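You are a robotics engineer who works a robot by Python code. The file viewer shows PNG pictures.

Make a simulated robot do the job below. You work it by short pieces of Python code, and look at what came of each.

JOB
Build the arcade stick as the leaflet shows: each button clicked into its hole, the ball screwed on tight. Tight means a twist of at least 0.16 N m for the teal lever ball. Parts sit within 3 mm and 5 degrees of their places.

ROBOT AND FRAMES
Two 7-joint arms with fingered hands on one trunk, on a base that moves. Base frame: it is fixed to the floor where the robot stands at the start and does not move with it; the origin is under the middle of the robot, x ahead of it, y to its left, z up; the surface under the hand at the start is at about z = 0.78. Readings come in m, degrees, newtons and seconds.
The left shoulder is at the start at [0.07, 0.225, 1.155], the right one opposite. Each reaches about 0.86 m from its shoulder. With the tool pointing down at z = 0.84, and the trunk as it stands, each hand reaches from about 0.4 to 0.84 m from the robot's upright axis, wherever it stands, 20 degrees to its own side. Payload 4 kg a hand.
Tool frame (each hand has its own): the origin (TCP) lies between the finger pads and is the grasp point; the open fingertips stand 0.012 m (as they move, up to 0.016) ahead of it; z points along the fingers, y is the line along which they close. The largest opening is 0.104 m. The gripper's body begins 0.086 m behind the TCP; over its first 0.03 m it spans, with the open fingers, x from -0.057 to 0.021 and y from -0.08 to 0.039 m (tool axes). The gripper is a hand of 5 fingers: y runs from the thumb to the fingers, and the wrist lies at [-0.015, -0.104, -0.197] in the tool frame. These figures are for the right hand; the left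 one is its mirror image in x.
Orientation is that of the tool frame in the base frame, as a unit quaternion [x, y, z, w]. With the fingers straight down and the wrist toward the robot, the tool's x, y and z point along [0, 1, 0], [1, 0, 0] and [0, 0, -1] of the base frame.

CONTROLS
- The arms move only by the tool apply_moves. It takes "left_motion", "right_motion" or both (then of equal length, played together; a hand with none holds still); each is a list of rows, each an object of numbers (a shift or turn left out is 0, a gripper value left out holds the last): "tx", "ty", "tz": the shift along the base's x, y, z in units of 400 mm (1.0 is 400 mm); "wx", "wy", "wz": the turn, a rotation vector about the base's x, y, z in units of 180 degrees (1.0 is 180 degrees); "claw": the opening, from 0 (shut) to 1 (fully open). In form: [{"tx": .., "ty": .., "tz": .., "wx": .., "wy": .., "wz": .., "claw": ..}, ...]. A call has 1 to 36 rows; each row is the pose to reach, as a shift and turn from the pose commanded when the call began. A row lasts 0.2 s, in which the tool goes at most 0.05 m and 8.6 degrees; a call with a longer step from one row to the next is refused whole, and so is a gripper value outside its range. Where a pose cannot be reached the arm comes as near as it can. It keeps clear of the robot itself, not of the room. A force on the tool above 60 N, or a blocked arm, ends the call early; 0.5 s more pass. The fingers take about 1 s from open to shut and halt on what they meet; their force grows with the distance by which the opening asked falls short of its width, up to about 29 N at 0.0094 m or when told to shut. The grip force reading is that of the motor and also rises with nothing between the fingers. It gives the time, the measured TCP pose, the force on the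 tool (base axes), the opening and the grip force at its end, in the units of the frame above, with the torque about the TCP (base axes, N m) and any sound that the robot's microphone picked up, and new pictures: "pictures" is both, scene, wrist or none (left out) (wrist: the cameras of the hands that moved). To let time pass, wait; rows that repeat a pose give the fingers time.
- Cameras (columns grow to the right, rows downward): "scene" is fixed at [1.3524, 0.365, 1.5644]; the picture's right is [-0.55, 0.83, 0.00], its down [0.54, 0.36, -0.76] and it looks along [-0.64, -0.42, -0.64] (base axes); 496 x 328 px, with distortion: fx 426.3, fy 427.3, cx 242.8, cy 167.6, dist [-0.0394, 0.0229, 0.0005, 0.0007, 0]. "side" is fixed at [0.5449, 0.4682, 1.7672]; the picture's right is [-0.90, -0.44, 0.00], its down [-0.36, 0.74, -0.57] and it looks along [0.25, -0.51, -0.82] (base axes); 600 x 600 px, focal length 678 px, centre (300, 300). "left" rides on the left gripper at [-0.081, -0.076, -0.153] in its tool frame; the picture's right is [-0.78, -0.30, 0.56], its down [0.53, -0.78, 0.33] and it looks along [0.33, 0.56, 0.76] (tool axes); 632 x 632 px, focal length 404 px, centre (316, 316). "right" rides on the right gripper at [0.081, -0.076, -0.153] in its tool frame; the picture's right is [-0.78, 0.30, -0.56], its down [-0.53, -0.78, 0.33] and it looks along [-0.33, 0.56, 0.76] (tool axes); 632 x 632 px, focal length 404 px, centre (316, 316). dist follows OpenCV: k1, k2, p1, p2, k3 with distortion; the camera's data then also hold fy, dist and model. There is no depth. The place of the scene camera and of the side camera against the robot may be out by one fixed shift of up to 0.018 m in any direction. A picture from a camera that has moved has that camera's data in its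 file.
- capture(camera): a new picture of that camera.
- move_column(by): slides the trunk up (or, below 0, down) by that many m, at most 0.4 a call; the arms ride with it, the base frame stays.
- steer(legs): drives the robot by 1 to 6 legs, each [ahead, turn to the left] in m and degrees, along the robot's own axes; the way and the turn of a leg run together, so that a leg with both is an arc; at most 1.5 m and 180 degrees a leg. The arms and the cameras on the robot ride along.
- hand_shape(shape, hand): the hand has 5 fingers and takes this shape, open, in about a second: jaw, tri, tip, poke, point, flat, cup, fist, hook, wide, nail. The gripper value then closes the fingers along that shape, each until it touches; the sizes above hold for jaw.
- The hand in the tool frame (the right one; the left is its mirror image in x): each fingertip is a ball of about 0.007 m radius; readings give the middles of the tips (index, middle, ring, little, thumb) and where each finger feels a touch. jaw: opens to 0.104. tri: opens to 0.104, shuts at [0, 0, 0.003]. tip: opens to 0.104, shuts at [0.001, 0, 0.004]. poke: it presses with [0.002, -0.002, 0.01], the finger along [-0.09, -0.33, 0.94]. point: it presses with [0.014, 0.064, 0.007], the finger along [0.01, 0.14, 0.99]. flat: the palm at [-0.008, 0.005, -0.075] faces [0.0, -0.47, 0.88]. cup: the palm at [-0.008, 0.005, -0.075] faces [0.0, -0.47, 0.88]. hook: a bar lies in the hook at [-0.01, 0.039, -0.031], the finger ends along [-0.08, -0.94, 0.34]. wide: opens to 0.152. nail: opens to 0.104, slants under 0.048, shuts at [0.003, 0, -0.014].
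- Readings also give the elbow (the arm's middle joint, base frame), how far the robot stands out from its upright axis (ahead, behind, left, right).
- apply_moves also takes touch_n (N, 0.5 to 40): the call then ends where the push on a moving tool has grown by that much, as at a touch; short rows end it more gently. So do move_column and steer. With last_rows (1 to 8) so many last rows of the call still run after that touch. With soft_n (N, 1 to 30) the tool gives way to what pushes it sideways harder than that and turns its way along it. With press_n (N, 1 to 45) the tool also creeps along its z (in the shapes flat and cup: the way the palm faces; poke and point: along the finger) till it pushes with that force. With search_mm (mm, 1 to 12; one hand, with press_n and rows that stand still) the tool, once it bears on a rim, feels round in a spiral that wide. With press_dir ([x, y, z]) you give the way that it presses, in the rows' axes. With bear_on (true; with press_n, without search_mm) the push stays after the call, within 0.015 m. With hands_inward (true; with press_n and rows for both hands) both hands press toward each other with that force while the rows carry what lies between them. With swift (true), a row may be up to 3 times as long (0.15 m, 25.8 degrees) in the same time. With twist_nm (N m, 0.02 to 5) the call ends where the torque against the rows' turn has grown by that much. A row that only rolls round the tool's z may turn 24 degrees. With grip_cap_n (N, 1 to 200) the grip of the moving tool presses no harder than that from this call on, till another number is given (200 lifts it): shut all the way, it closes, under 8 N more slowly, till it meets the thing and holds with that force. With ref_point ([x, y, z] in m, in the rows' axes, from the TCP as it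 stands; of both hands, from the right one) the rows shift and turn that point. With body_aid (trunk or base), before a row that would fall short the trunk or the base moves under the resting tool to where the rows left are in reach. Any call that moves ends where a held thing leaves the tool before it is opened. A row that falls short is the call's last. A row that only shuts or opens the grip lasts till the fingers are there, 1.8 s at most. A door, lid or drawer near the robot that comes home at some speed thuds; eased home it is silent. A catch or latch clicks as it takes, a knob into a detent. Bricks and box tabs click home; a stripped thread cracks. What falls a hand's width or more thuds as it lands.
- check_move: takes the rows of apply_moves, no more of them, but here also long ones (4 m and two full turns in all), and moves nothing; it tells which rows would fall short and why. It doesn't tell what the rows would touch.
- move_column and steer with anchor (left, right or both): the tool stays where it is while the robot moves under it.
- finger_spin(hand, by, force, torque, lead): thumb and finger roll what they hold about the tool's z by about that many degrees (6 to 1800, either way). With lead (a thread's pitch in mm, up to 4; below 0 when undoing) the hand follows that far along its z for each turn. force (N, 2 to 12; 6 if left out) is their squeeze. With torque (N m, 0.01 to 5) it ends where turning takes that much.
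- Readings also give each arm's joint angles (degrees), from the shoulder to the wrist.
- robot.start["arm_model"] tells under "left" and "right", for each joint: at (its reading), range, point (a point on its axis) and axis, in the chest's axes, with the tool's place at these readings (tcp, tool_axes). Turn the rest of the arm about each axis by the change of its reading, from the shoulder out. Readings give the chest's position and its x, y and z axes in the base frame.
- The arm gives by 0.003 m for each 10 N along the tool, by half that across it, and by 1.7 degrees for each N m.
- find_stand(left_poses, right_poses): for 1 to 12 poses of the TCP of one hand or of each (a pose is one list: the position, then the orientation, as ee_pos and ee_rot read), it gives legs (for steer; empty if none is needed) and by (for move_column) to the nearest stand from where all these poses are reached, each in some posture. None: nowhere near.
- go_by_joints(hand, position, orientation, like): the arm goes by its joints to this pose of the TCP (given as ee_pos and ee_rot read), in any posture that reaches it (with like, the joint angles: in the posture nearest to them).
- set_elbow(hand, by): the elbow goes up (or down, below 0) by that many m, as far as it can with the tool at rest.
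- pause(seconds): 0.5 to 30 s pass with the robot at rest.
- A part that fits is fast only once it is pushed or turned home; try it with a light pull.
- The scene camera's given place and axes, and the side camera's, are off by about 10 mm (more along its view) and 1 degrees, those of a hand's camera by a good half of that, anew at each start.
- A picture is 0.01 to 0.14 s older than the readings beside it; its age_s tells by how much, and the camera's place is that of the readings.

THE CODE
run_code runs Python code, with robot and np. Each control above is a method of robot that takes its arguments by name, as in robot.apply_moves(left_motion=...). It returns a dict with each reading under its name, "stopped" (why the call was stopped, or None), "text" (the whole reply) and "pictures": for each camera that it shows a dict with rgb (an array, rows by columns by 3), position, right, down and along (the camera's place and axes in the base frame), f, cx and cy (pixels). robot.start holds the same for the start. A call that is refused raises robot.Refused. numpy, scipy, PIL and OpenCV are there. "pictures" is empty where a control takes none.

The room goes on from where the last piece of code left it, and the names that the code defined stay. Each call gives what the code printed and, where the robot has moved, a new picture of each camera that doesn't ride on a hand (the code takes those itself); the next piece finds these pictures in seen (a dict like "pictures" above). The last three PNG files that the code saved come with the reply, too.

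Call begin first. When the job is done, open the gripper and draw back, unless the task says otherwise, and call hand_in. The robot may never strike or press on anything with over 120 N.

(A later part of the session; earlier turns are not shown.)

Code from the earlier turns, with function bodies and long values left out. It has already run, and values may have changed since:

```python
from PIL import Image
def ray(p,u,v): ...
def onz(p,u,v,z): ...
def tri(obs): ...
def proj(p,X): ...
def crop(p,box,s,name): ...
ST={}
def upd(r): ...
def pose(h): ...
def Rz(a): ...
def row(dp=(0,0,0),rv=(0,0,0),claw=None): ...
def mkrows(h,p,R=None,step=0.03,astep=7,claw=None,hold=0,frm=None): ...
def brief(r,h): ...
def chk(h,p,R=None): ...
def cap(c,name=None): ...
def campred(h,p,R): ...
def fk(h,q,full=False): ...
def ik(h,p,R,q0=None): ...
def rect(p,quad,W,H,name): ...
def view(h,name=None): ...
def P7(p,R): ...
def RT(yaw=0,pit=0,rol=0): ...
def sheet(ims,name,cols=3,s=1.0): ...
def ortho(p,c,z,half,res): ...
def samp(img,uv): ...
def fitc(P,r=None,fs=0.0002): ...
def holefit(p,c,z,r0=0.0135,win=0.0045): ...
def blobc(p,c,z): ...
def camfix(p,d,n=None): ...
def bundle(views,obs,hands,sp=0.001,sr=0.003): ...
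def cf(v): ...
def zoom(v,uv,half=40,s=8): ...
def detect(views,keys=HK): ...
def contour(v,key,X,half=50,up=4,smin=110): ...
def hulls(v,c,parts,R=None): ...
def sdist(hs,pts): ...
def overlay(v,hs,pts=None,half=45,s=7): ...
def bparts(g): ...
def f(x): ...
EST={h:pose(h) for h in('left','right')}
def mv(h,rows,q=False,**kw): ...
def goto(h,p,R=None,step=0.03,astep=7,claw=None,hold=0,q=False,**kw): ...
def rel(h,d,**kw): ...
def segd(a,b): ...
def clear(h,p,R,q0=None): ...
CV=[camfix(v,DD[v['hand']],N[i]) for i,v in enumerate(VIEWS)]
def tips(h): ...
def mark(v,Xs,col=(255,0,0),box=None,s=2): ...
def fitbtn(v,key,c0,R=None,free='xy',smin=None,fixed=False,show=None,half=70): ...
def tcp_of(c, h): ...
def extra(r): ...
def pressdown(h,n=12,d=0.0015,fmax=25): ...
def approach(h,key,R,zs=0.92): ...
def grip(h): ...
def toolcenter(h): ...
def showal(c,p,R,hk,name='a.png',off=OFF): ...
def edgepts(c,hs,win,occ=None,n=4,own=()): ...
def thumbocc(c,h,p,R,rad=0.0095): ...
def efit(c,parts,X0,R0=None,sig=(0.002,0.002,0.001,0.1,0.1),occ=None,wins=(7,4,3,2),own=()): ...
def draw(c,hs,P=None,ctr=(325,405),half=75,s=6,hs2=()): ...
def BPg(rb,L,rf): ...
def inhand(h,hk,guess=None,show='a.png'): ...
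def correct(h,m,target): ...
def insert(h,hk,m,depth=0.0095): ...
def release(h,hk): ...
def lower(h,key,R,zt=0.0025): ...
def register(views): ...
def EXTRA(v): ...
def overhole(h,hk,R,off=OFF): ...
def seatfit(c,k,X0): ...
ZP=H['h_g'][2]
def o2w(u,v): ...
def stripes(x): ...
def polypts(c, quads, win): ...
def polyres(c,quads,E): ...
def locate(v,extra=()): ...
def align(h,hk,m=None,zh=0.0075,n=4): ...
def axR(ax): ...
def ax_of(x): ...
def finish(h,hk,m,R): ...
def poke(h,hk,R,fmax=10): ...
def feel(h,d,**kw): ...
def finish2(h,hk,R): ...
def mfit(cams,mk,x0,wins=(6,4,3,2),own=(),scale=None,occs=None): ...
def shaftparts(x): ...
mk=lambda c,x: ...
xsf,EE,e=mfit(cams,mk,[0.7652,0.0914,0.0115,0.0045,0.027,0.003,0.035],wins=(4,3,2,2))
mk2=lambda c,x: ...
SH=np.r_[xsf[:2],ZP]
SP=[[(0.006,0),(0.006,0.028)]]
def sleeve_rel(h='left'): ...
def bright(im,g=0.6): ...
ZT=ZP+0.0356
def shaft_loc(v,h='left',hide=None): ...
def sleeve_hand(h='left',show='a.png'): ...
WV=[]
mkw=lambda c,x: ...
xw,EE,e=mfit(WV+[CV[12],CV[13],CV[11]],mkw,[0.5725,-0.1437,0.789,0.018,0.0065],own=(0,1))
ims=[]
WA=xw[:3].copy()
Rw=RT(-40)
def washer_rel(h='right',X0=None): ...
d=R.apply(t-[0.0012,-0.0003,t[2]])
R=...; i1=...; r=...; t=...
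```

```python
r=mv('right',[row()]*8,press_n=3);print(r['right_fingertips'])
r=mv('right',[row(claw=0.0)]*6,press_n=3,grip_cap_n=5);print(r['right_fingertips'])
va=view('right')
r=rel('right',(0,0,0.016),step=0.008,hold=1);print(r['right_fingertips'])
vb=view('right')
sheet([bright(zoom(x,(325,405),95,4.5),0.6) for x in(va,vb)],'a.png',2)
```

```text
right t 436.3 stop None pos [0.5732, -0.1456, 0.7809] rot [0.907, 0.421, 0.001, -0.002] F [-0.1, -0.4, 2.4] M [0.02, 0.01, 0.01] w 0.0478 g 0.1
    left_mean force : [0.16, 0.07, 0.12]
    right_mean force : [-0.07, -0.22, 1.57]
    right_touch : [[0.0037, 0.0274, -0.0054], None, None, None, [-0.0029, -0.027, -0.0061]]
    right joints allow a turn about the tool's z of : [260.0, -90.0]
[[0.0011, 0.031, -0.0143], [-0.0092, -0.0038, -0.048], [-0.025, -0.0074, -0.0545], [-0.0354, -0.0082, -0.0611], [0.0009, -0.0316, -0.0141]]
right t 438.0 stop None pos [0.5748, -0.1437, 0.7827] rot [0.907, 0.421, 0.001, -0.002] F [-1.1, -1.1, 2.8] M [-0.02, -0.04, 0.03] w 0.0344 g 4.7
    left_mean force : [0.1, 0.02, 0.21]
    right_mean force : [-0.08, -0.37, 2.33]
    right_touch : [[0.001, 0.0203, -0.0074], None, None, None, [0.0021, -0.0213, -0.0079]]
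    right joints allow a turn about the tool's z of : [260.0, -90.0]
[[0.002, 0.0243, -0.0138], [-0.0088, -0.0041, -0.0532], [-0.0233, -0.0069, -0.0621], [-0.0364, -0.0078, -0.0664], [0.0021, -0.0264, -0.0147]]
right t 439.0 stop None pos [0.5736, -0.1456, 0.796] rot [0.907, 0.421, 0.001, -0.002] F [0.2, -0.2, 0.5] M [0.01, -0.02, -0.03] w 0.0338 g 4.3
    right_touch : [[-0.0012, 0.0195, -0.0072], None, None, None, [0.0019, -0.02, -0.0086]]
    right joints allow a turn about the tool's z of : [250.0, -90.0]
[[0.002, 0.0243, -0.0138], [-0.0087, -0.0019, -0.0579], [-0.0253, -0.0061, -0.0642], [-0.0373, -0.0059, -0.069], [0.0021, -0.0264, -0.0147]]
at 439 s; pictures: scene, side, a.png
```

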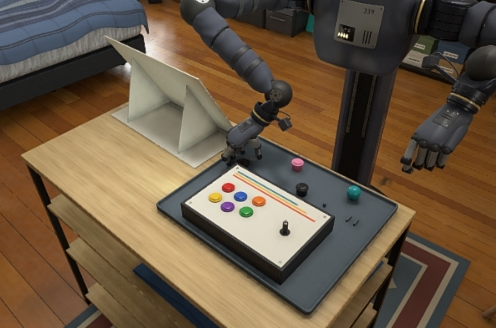

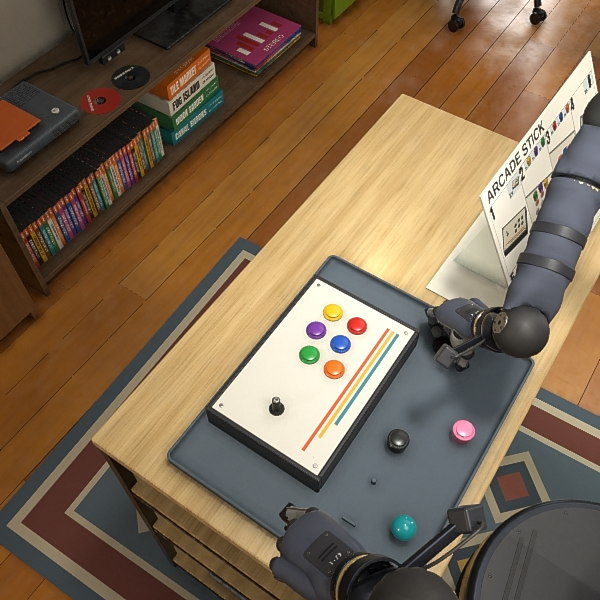

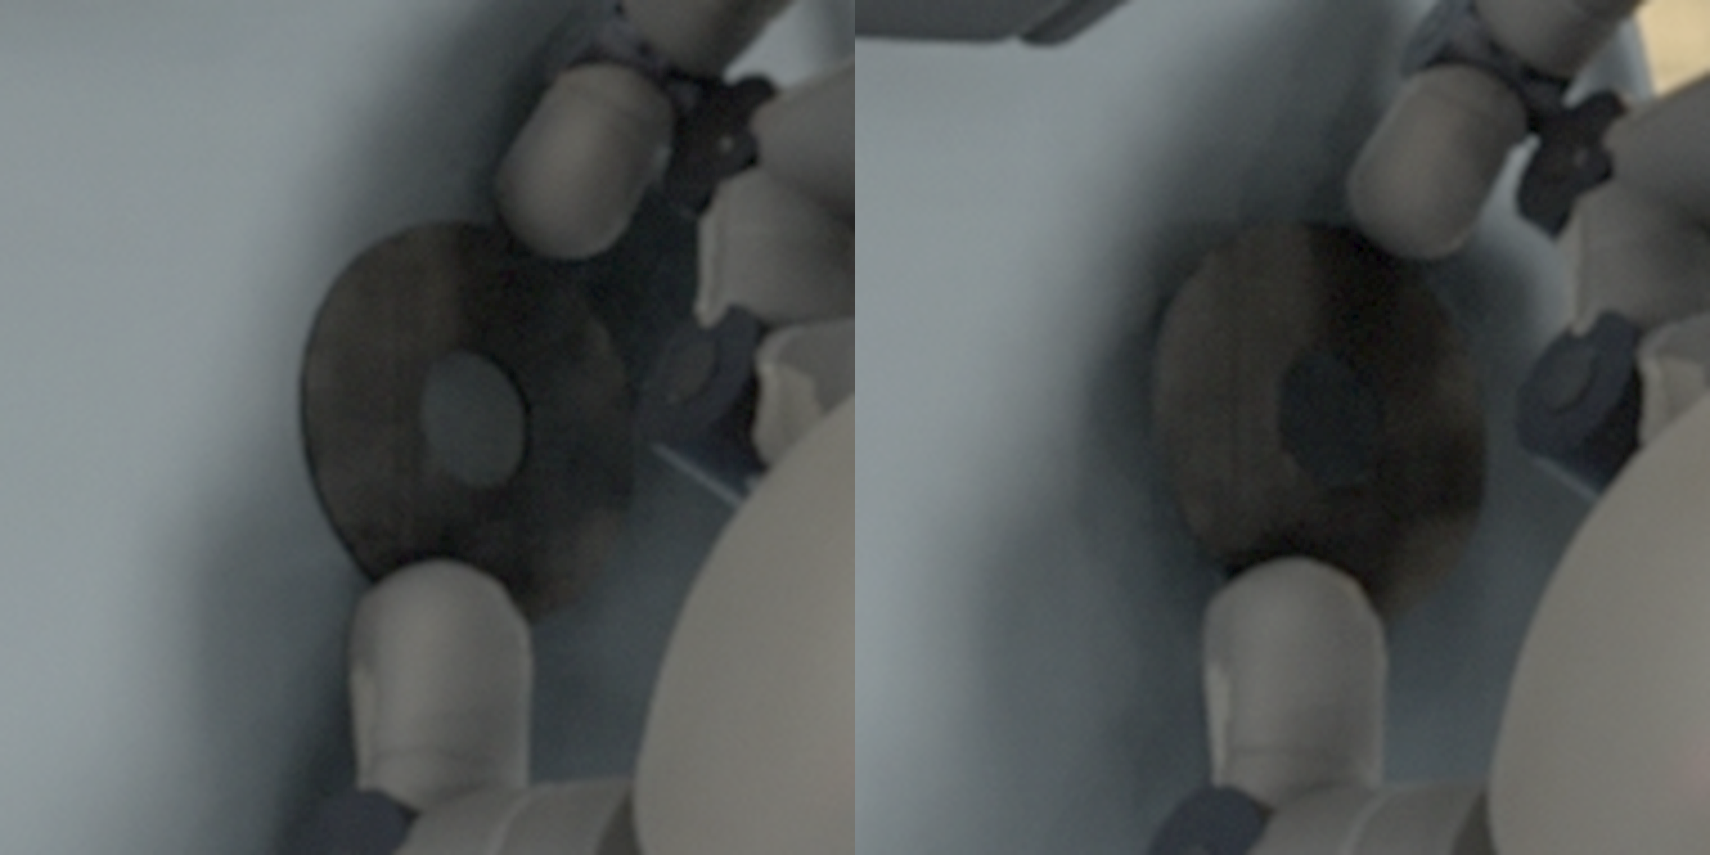

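```python
r=rel('right',(0,0,0.905-EST['right'][0][2]),step=0.008,q=True)
Rw2=RT(0);wg=np.array([0.001,-0.0005,-0.0078])
print(clear('right',SH+[0,0,0.02],Rw2))
r=goto('right',np.r_[SH[:2],0.913]-Rw2.apply(wg),Rw2,step=0.012,astep=3,hold=1,q=True)
r=goto('right',np.r_[SH[:2],ZT+0.012]-Rw2.apply(wg),Rw2,step=0.006,hold=2);print(r['right_joint angles'])
WP=[[(0.02,-0.0005),(0.02,0.0005)],[(0.0065,0)]]
def washer_hand(h='right',show='a.png',g=None,inner=True):
    v=view(h);c,n=locate(v,EXTRA(v));p,R=tcp_of(c,h)
    T=p+R.apply(np.array(ST[h+'_fingertips'])[[0,4]]);uv=proj(c,T);rr=0.0095*c['f']/((T-c['position'])@c['along'])
    occ=lambda P:(np.linalg.norm(P[:,None]-uv[None],axis=2)<rr[None]).any(1)
    g=g or (wg,np.array([0,0,-1.]))
    X,Rb,hs,P,e=efit(c,WP if inner else WP[:1],p+R.apply(g[0]),axR(R.apply(g[1])),sig=(0.002,0.002,0.001,0.1,0.1),occ=occ,wins=(5,3,2),own=(0,1))
    ax=Rb.apply([0,0,1]);print(n,'tcp',p.round(4),'in tool',R.inv().apply(X-p).round(4),'tilt',np.degrees(ax[:2]).round(1),round(e,2),'washer-stud top',(X-np.r_[SH[:2],ZT]).round(4))
    im=draw(c,hs,P,ctr=(315,410),half=80,s=6,hs2=hulls(c,SH,shaftparts(xsf)[::2]+SP))
    sheet([bright(im,0.7),bright(zoom(c,(315,410),80,6),0.7)],show,2)
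    return dict(p=p,R=R,bot=X,ax=ax,c=c,guess=(R.inv().apply(X-p),R.inv().apply(ax)))
m=washer_hand()
```

```text
{'err': np.float64(0.0), 'q': [91.0, -7.0, -112.0, 52.0, -113.0, 57.0, -106.0], 'elbow': [0.484, -0.164, 1.145], 'upper': np.float64(0.175), 'fore': np.float64(0.174), 'hand': np.float64(0.337)}
right t 449.9 stop None pos [0.7664, 0.0892, 0.8796] rot [0.707, 0.707, 0.001, 0.002] F [-0.1, -0.7, -0.4] M [0.0, 0.01, -0.05] w 0.0326 g 5.0
    left_mean force : [-0.31, 0.2, 0.56]
    right_mean force : [0.15, 0.42, 0.07]
    right_touch : [[-0.0005, 0.0177, -0.0074], None, None, None, [0.0029, -0.0213, -0.0067]]
    right joints allow a turn about the tool's z of : [30.0, -40.0]
[84.6, -4.1, -96.2, 54.7, -126.0, 65.5, -110.7]
(2, 41, 0.12) tcp [0.7654 0.0899 0.8795] in tool [ 0.0007 -0.0004 -0.0052] tilt [-1.2 -1.1] 0.24 washer-stud top [ 0.     -0.0003  0.009 ]
at 450 s; pictures: scene, side, a.png
```

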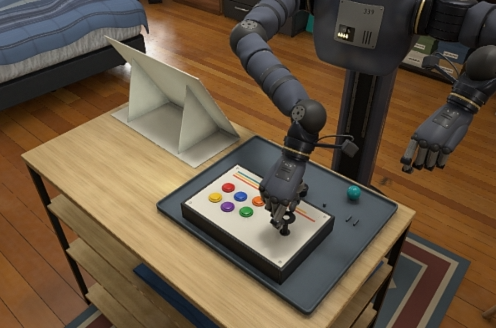

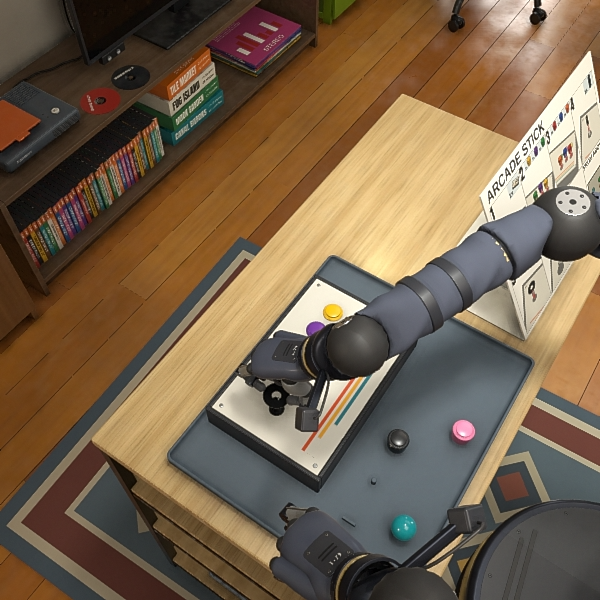

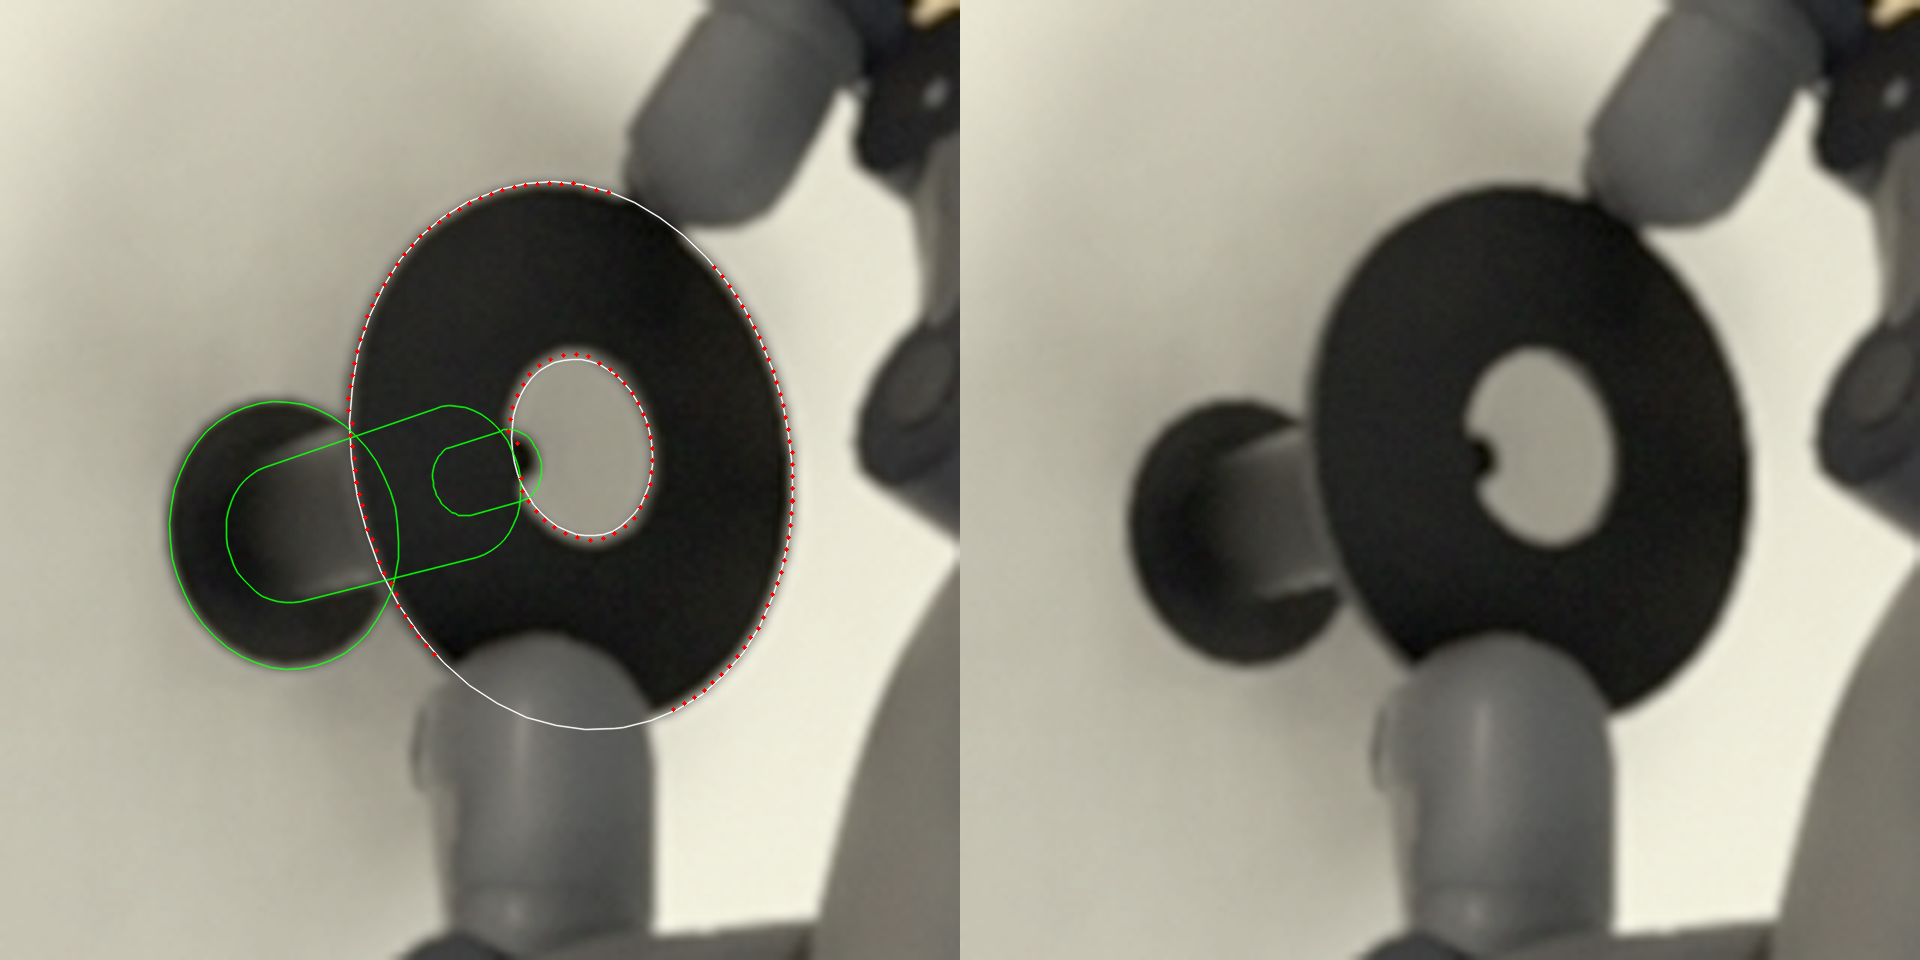

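```python
WP=[[(0.01975,-0.0004),(0.01975,0.0004)],[(0.0068,0)]]
def washer_hand(h='right',show='a.png',inner=True):
    v=view(h);c,n=locate(v,EXTRA(v));p,R=tcp_of(c,h)
    T=p+R.apply(np.array(ST[h+'_fingertips'])[[0,4]]);uv=proj(c,T);rr=0.0095*c['f']/((T-c['position'])@c['along'])
    occ=lambda P:(np.linalg.norm(P[:,None]-uv[None],axis=2)<rr[None]).any(1)
    X,Rb,hs,P,e=efit(c,WP if inner else WP[:1],p+R.apply(wg),None,sig=(0.002,0.002,0.0003,0.1,0.1),occ=occ,wins=(4,3,2),own=(0,1))
    ax=Rb.apply([0,0,1]);print(n,'tcp',p.round(4),'in tool',R.inv().apply(X-p).round(4),'tilt',np.degrees(ax[:2]).round(1),round(e,2),'washer-sleeve top',(X-SH-[0,0,0.028]).round(4))
    im=draw(c,hs,P,ctr=(325,405),half=60,s=8,hs2=hulls(c,SH,shaftparts(xsf)[::2]+[[(0.006,0.028)]]))
    sheet([bright(im,0.6),bright(zoom(c,(325,405),60,8),0.6)],show,2)
    return dict(p=p,R=R,bot=X,ax=ax,c=c)
wg=np.array([0.0014,-0.0012,-0.007])
m=washer_hand(show='b.png')
m['ax']=np.array([0,0,1.])
correct('right',m,SH+[0,0,0.028+0.0035])
m=washer_hand(inner=False)
```

```text
(2, 41, 0.15) tcp [0.7653 0.0899 0.8795] in tool [ 0.0017 -0.0012 -0.0069] tilt [-1.2 -0.8] 0.25 washer-sleeve top [-0.0008  0.0007  0.0183]
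(0, 35, 0.08) tcp [0.7665 0.0892 0.8625] in tool [ 0.0014 -0.0008 -0.0069] tilt [-0.6 -0.9] 0.05 washer-sleeve top [ 0.0007 -0.0002  0.0013]
at 451 s; pictures: scene, side, b.png, a.png
```

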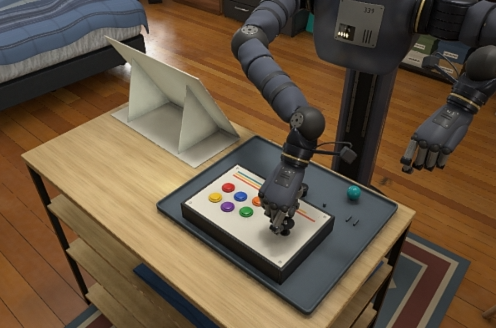

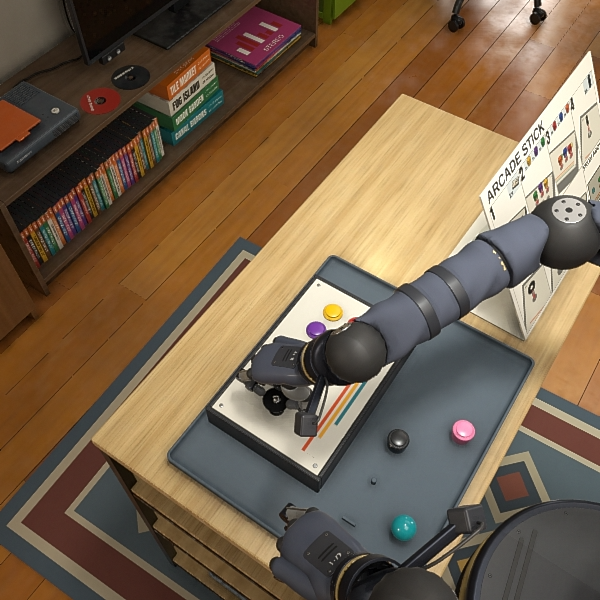

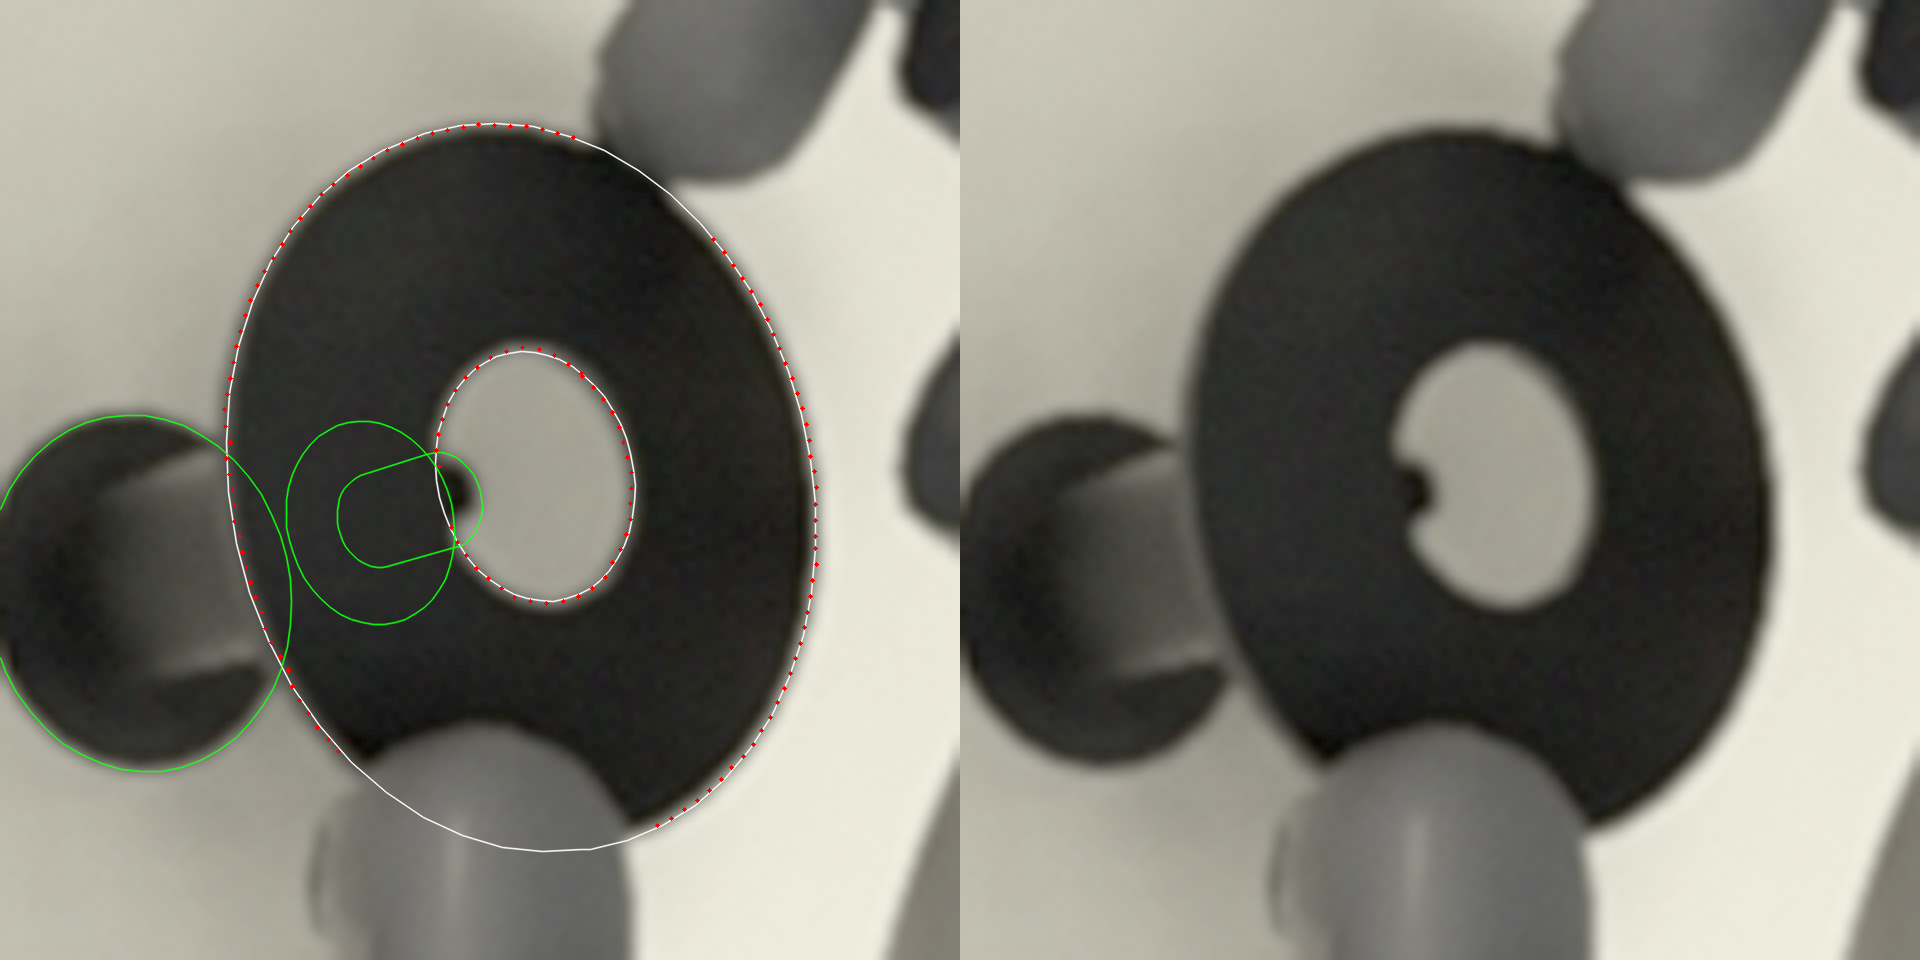

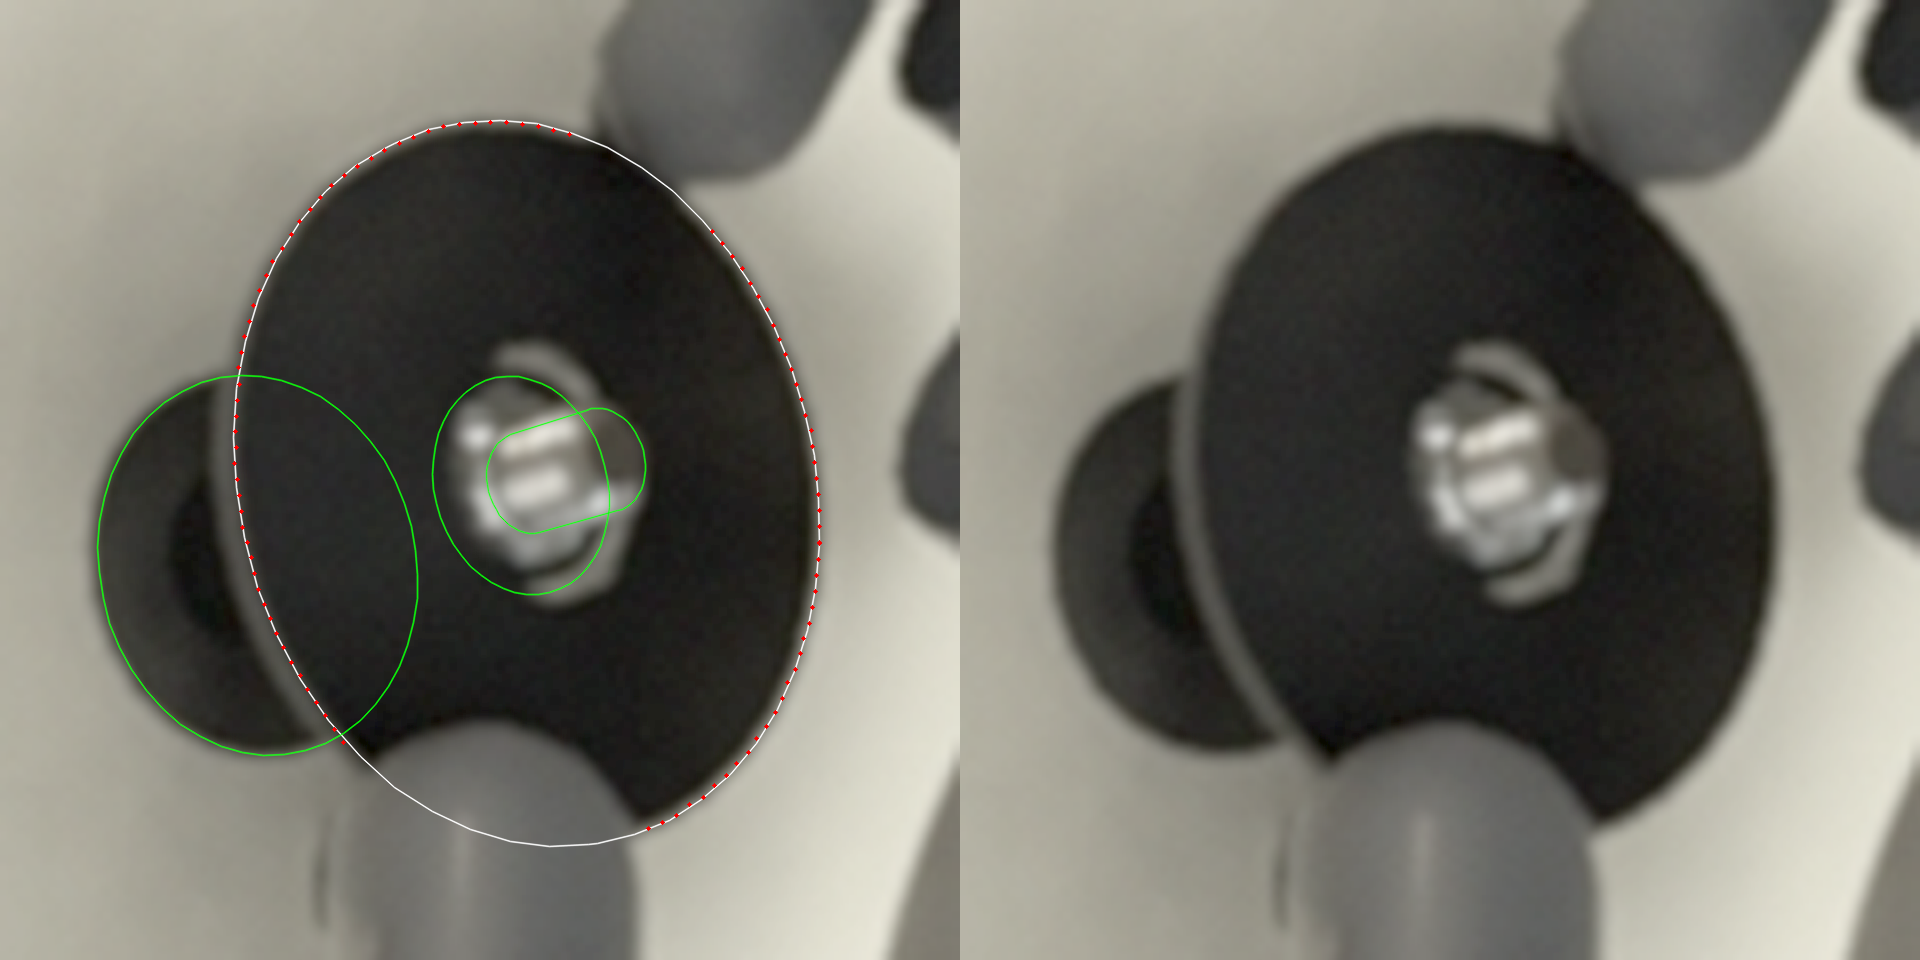

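```python
F=feel('right',(-0.0005,0.0002,-0.0012))
for i in range(3):
    if F[2]>1.2: break
    F=feel('right',(0,0,-0.0015))
m=washer_hand(inner=False)
```

```text
[-0.5  0.2 -1.2] [0.7658, 0.0884, 0.8627] F [-0.06 -0.3   0.38] Ftool [-0.3 -0.1 -0.4] M [-0.01, 0.02, 0.0] {'right_touch': [[-0.0012, 0.0197, -0.0071], None, None, None, [0.0025, -0.0215, -0.0074]]}
[ 0.   0.  -1.5] [0.7662, 0.0897, 0.8613] F [ 0.26 -0.11  0.15] Ftool [-0.1  0.3 -0.1] M [-0.02, 0.0, -0.04] {'right_touch': [[0.0001, 0.0183, -0.0081], None, None, None, [0.0029, -0.0208, -0.0074]]}
[ 0.   0.  -1.5] [0.7644, 0.0884, 0.8594] F [-0.19 -0.23 -0.21] Ftool [-0.2 -0.2  0.2] M [0.0, 0.0, 0.01] {'right_touch': [[-0.0008, 0.019, -0.0067], None, None, None, [0.0029, -0.0211, -0.007]]}
[ 0.   0.  -1.5] [0.766, 0.0879, 0.8577] F [-0.12 -0.23  0.08] Ftool [-0.2 -0.1 -0.1] M [0.01, -0.02, -0.01] {'right_touch': [[-0.0005, 0.0188, -0.0073], None, None, None, [0.0029, -0.021, -0.0071]]}
(0, 35, 0.05) tcp [0.7653 0.0897 0.8578] in tool [ 0.0019 -0.001  -0.007 ] tilt [-2.4 -1. ] 0.2 washer-sleeve top [-0.0006  0.0007 -0.0033]
at 456 s; pictures: scene, side, a.png
```

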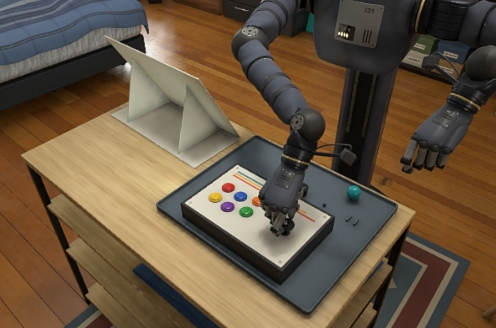

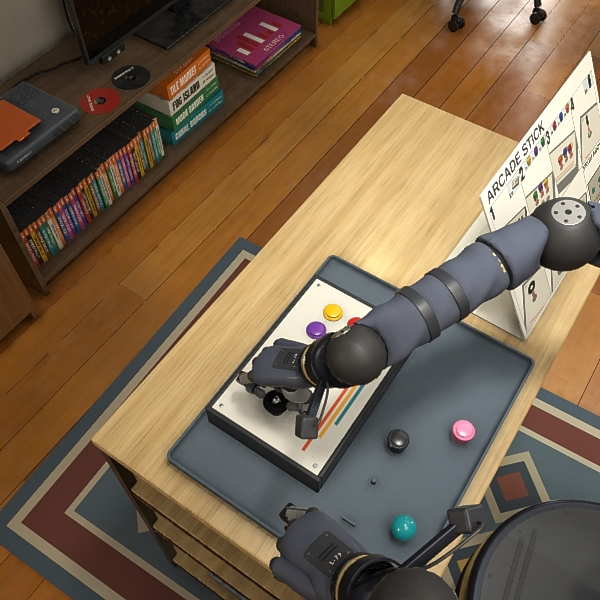

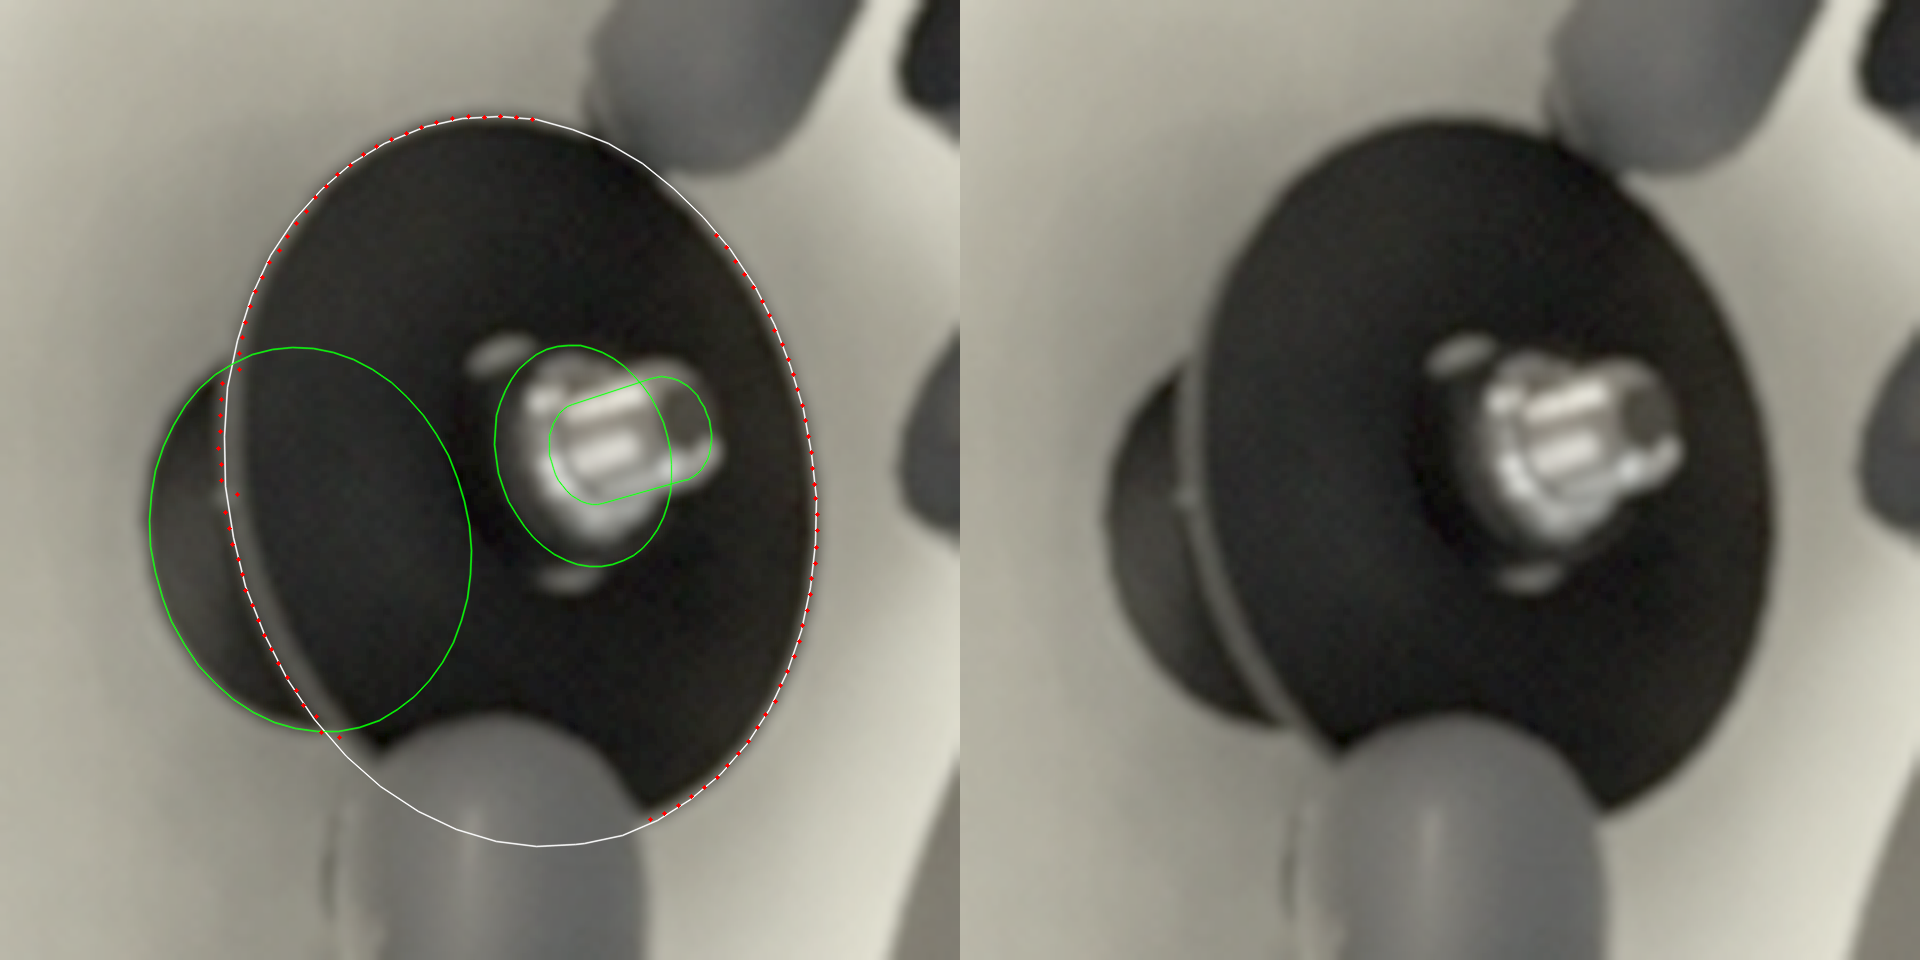

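```python
r=rel('right',(0.0002,-0.0002,-0.0225),step=0.002,hold=2,touch_n=2)
m=washer_hand(inner=False,show='b.png')
print(m['bot']-SH)
if m['bot'][2]-ZP<0.012:
    r=mv('right',[row(claw=0.40),row(claw=0.46),row(claw=0.46)]);
    r=rel('right',(0,0,0.07),step=0.008,hold=1,touch_n=3)
    v=view('right');c,n=locate(v,EXTRA(v))
    Image.fromarray(bright(draw(c,hulls(c,SH,[[(0.02,0),(0.02,0.002)]]+SP),ctr=proj(c,SH+[0,0,0.01]),half=60,s=7),0.7).__array__()).save('a.png')
```

```text
right t 459.6 stop stopped in row 14 (right hand): the force on the tool changed by as much as was asked; the commanded pose now lies on the row's line, as far along as the tool got pos [0.7651, 0.0897, 0.8383] rot [0.706, 0.708, 0.001, 0.001] F [0.1, -0.2, -0.4] M [-0.04, 0.0, -0.01] w 0.0337 g 3.2
    left_mean force : [-0.63, 0.4, -0.22]
    right_mean force : [0.79, -0.52, 1.41]
    right_touch : [[-0.0012, 0.0192, -0.0079], None, None, None, [0.0044, -0.0209, -0.0071]]
    right joints allow a turn about the tool's z of : [30.0, -40.0]
    stopped in row 14 (right hand) : the force on the tool changed by as much as was asked; the commanded pose now lies on the row's line, as far along as the tool got
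(0, 31, 0.15) tcp [0.7651 0.0895 0.8382] in tool [ 0.0023 -0.0007 -0.0071] tilt [0.3 0.8] 0.06 washer-sleeve top [-0.0005  0.0009 -0.0229]
[-0.00053749  0.00094866  0.00514187]
right t 461.4 stop None pos [0.7653, 0.0894, 0.8383] rot [0.707, 0.707, 0.001, 0.001] F [0.0, -0.9, -0.2] M [0.02, -0.01, -0.03] w 0.0476 g 0.1
    left_mean force : [0.01, 0.24, 0.09]
    right_mean force : [0.03, -0.68, 0.46]
    right_touch : [None, [-0.0022, 0.002, -0.0304], None, None, None]
    right joints allow a turn about the tool's z of : [30.0, -40.0]
right t 464.6 stop None pos [0.7656, 0.0877, 0.9083] rot [0.706, 0.708, 0.001, 0.002] F [-0.5, 0.5, 0.1] M [0.01, 0.02, 0.02] w 0.0476 g 0.1
    right joints allow a turn about the tool's z of : [30.0, -40.0]
Traceback (most recent call last):
  File "code82", line 9, in <module>
    Image.fromarray(bright(draw(c,hulls(c,SH,[[(0.02,0),(0.02,0.002)]]+SP),ctr=proj(c,SH+[0,0,0.01]),half=60,s=7),0.7).__array__()).save('a.png')
                    ^^^^^^^^^^^^^^^^^^^^^^^^^^^^^^^^^^^^^^^^^^^^^^^^^^^^^^^^^^^^^^^^^^^^^^^^^^^^^^^^^^^^^^^^^^^^^^^^^^^^^^^^^^^^
AttributeError: 'Image' object has no attribute '__array__'
at 465 s; pictures: scene, side, b.png
```

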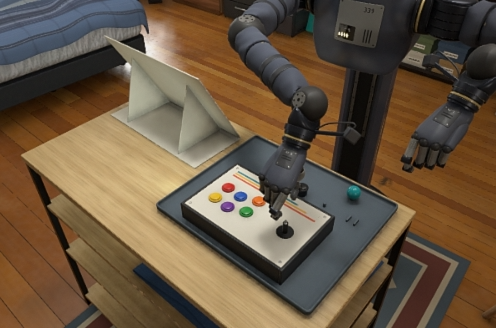

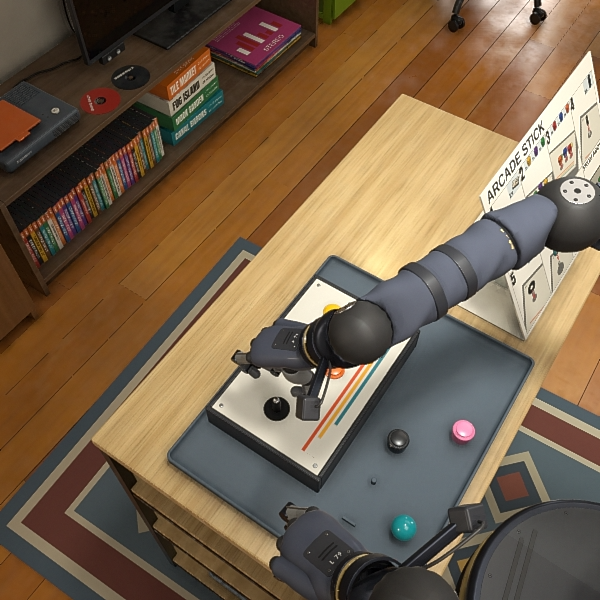

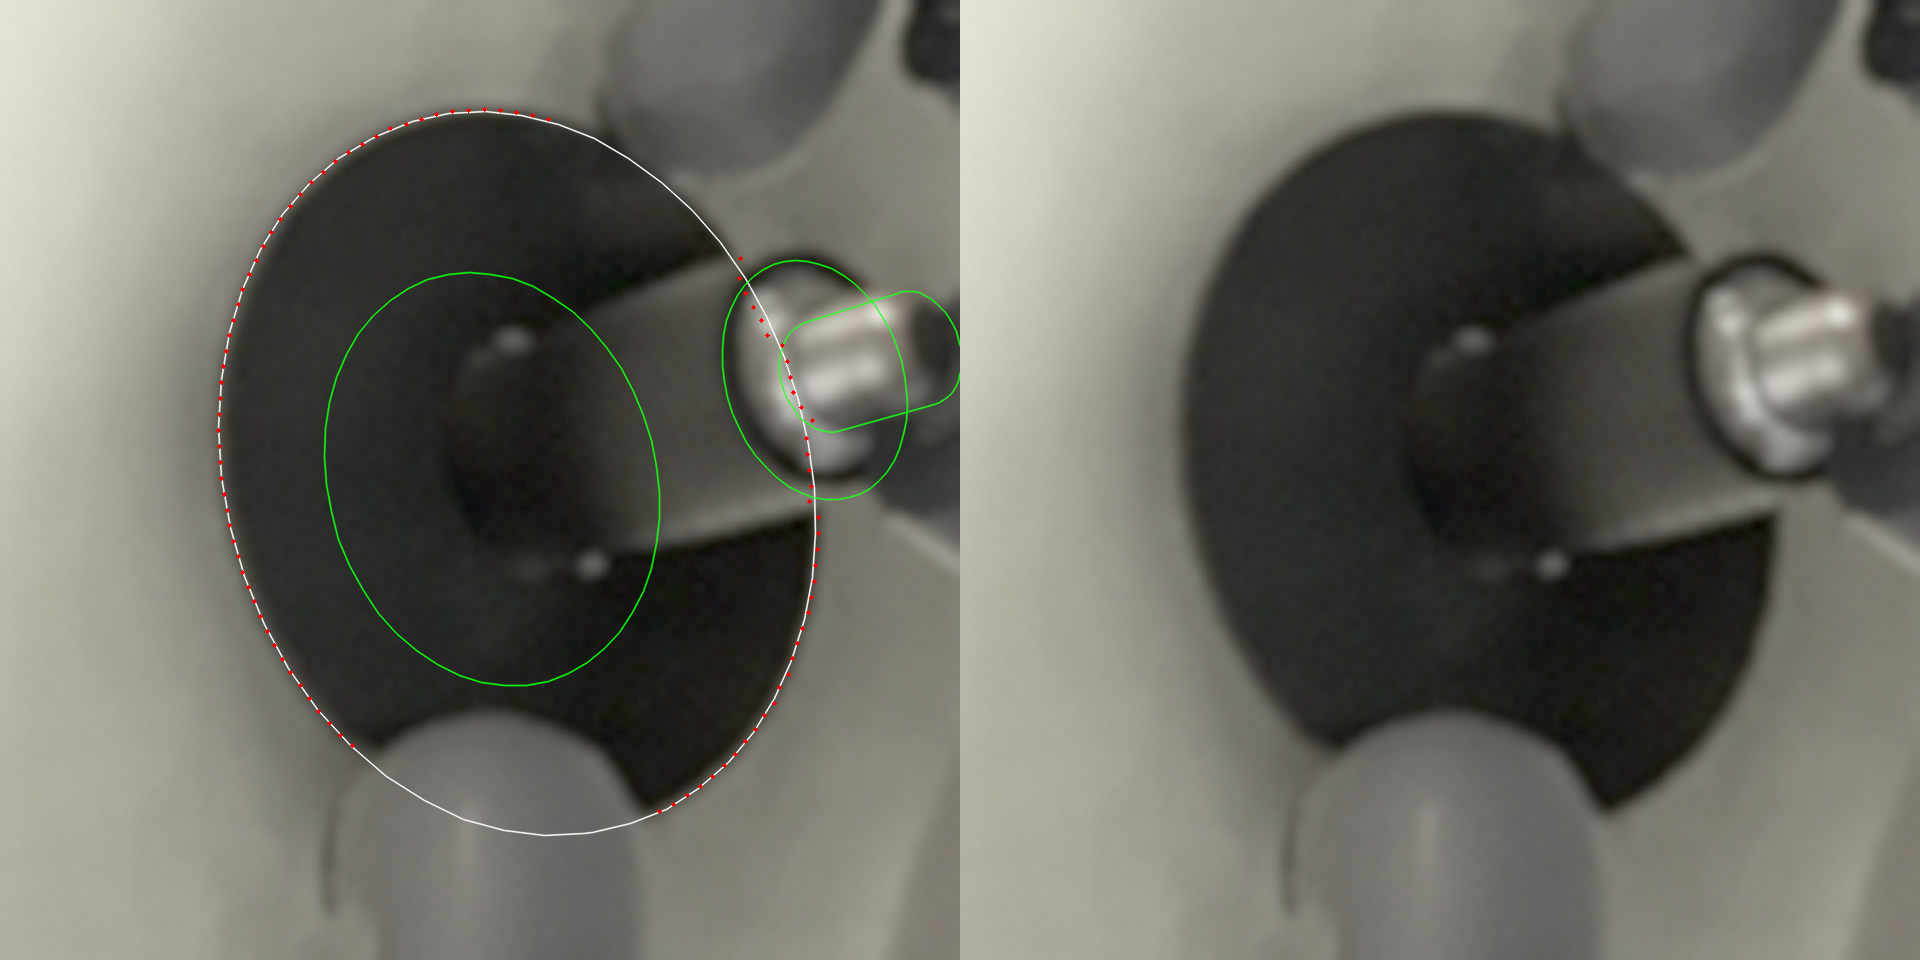

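```python
X,Rb,hs,P,e=efit(c,[[(0.01975,-0.001),(0.01975,0.001)]],SH+[0,0,0.001],sig=(0.001,0.001,0.003,0.2,0.2));print((X-SH).round(4),np.degrees(Rb.as_rotvec()).round(1),e)
i0=bright(draw(c,hs+hulls(c,SH,SP),P,ctr=proj(c,SH+[0,0,0.01]),half=60,s=4),0.7)
r=goto('right',(0.70,0.0,1.0),RT(0),q=True)
r=goto('right',(0.55,-0.12,1.10),RT(-10),q=True);print(r['right_joint angles'],r['right_elbow'])
r=upd(robot.hand_shape(shape='tri',hand='left'))
BA=np.array([0.529,0.165,0.806]);AV=[]
for p,R in[((0.52,0.19,0.89),RT(-15)),((0.53,0.20,0.885),RT(-65)),((0.49,0.15,0.885),RT(20))]:
    r=goto('left',p,R,q=True,hold=2,claw=0.8);print(r['left_joint angles'],r['left_elbow']);v=view('left');AV.append(locate(v,EXTRA(v))[0])
sheet([i0]+[zoom(c,proj(c,BA),60,4) for c in AV],'a.png',4)
```

```text
[ 0.0006 -0.0002 -0.0013] [0.8 0.4 0. ] 0.02616683502549222
[108.8, 40.3, -81.3, 124.5, -103.4, 101.3, -89.3] [0.41, -0.4196, 1.238]
[78.9, 65.4, -93.3, 136.9, 43.4, -65.9, 66.1] [0.3107, 0.5203, 1.1204]
[84.4, 69.0, -96.8, 119.8, 94.4, -45.1, -19.6] [0.294, 0.5278, 1.1349]
[74.9, 43.4, -92.8, 139.7, 38.7, -105.5, 111.6] [0.4029, 0.4347, 1.0855]
at 477 s; pictures: scene, side, a.png
```

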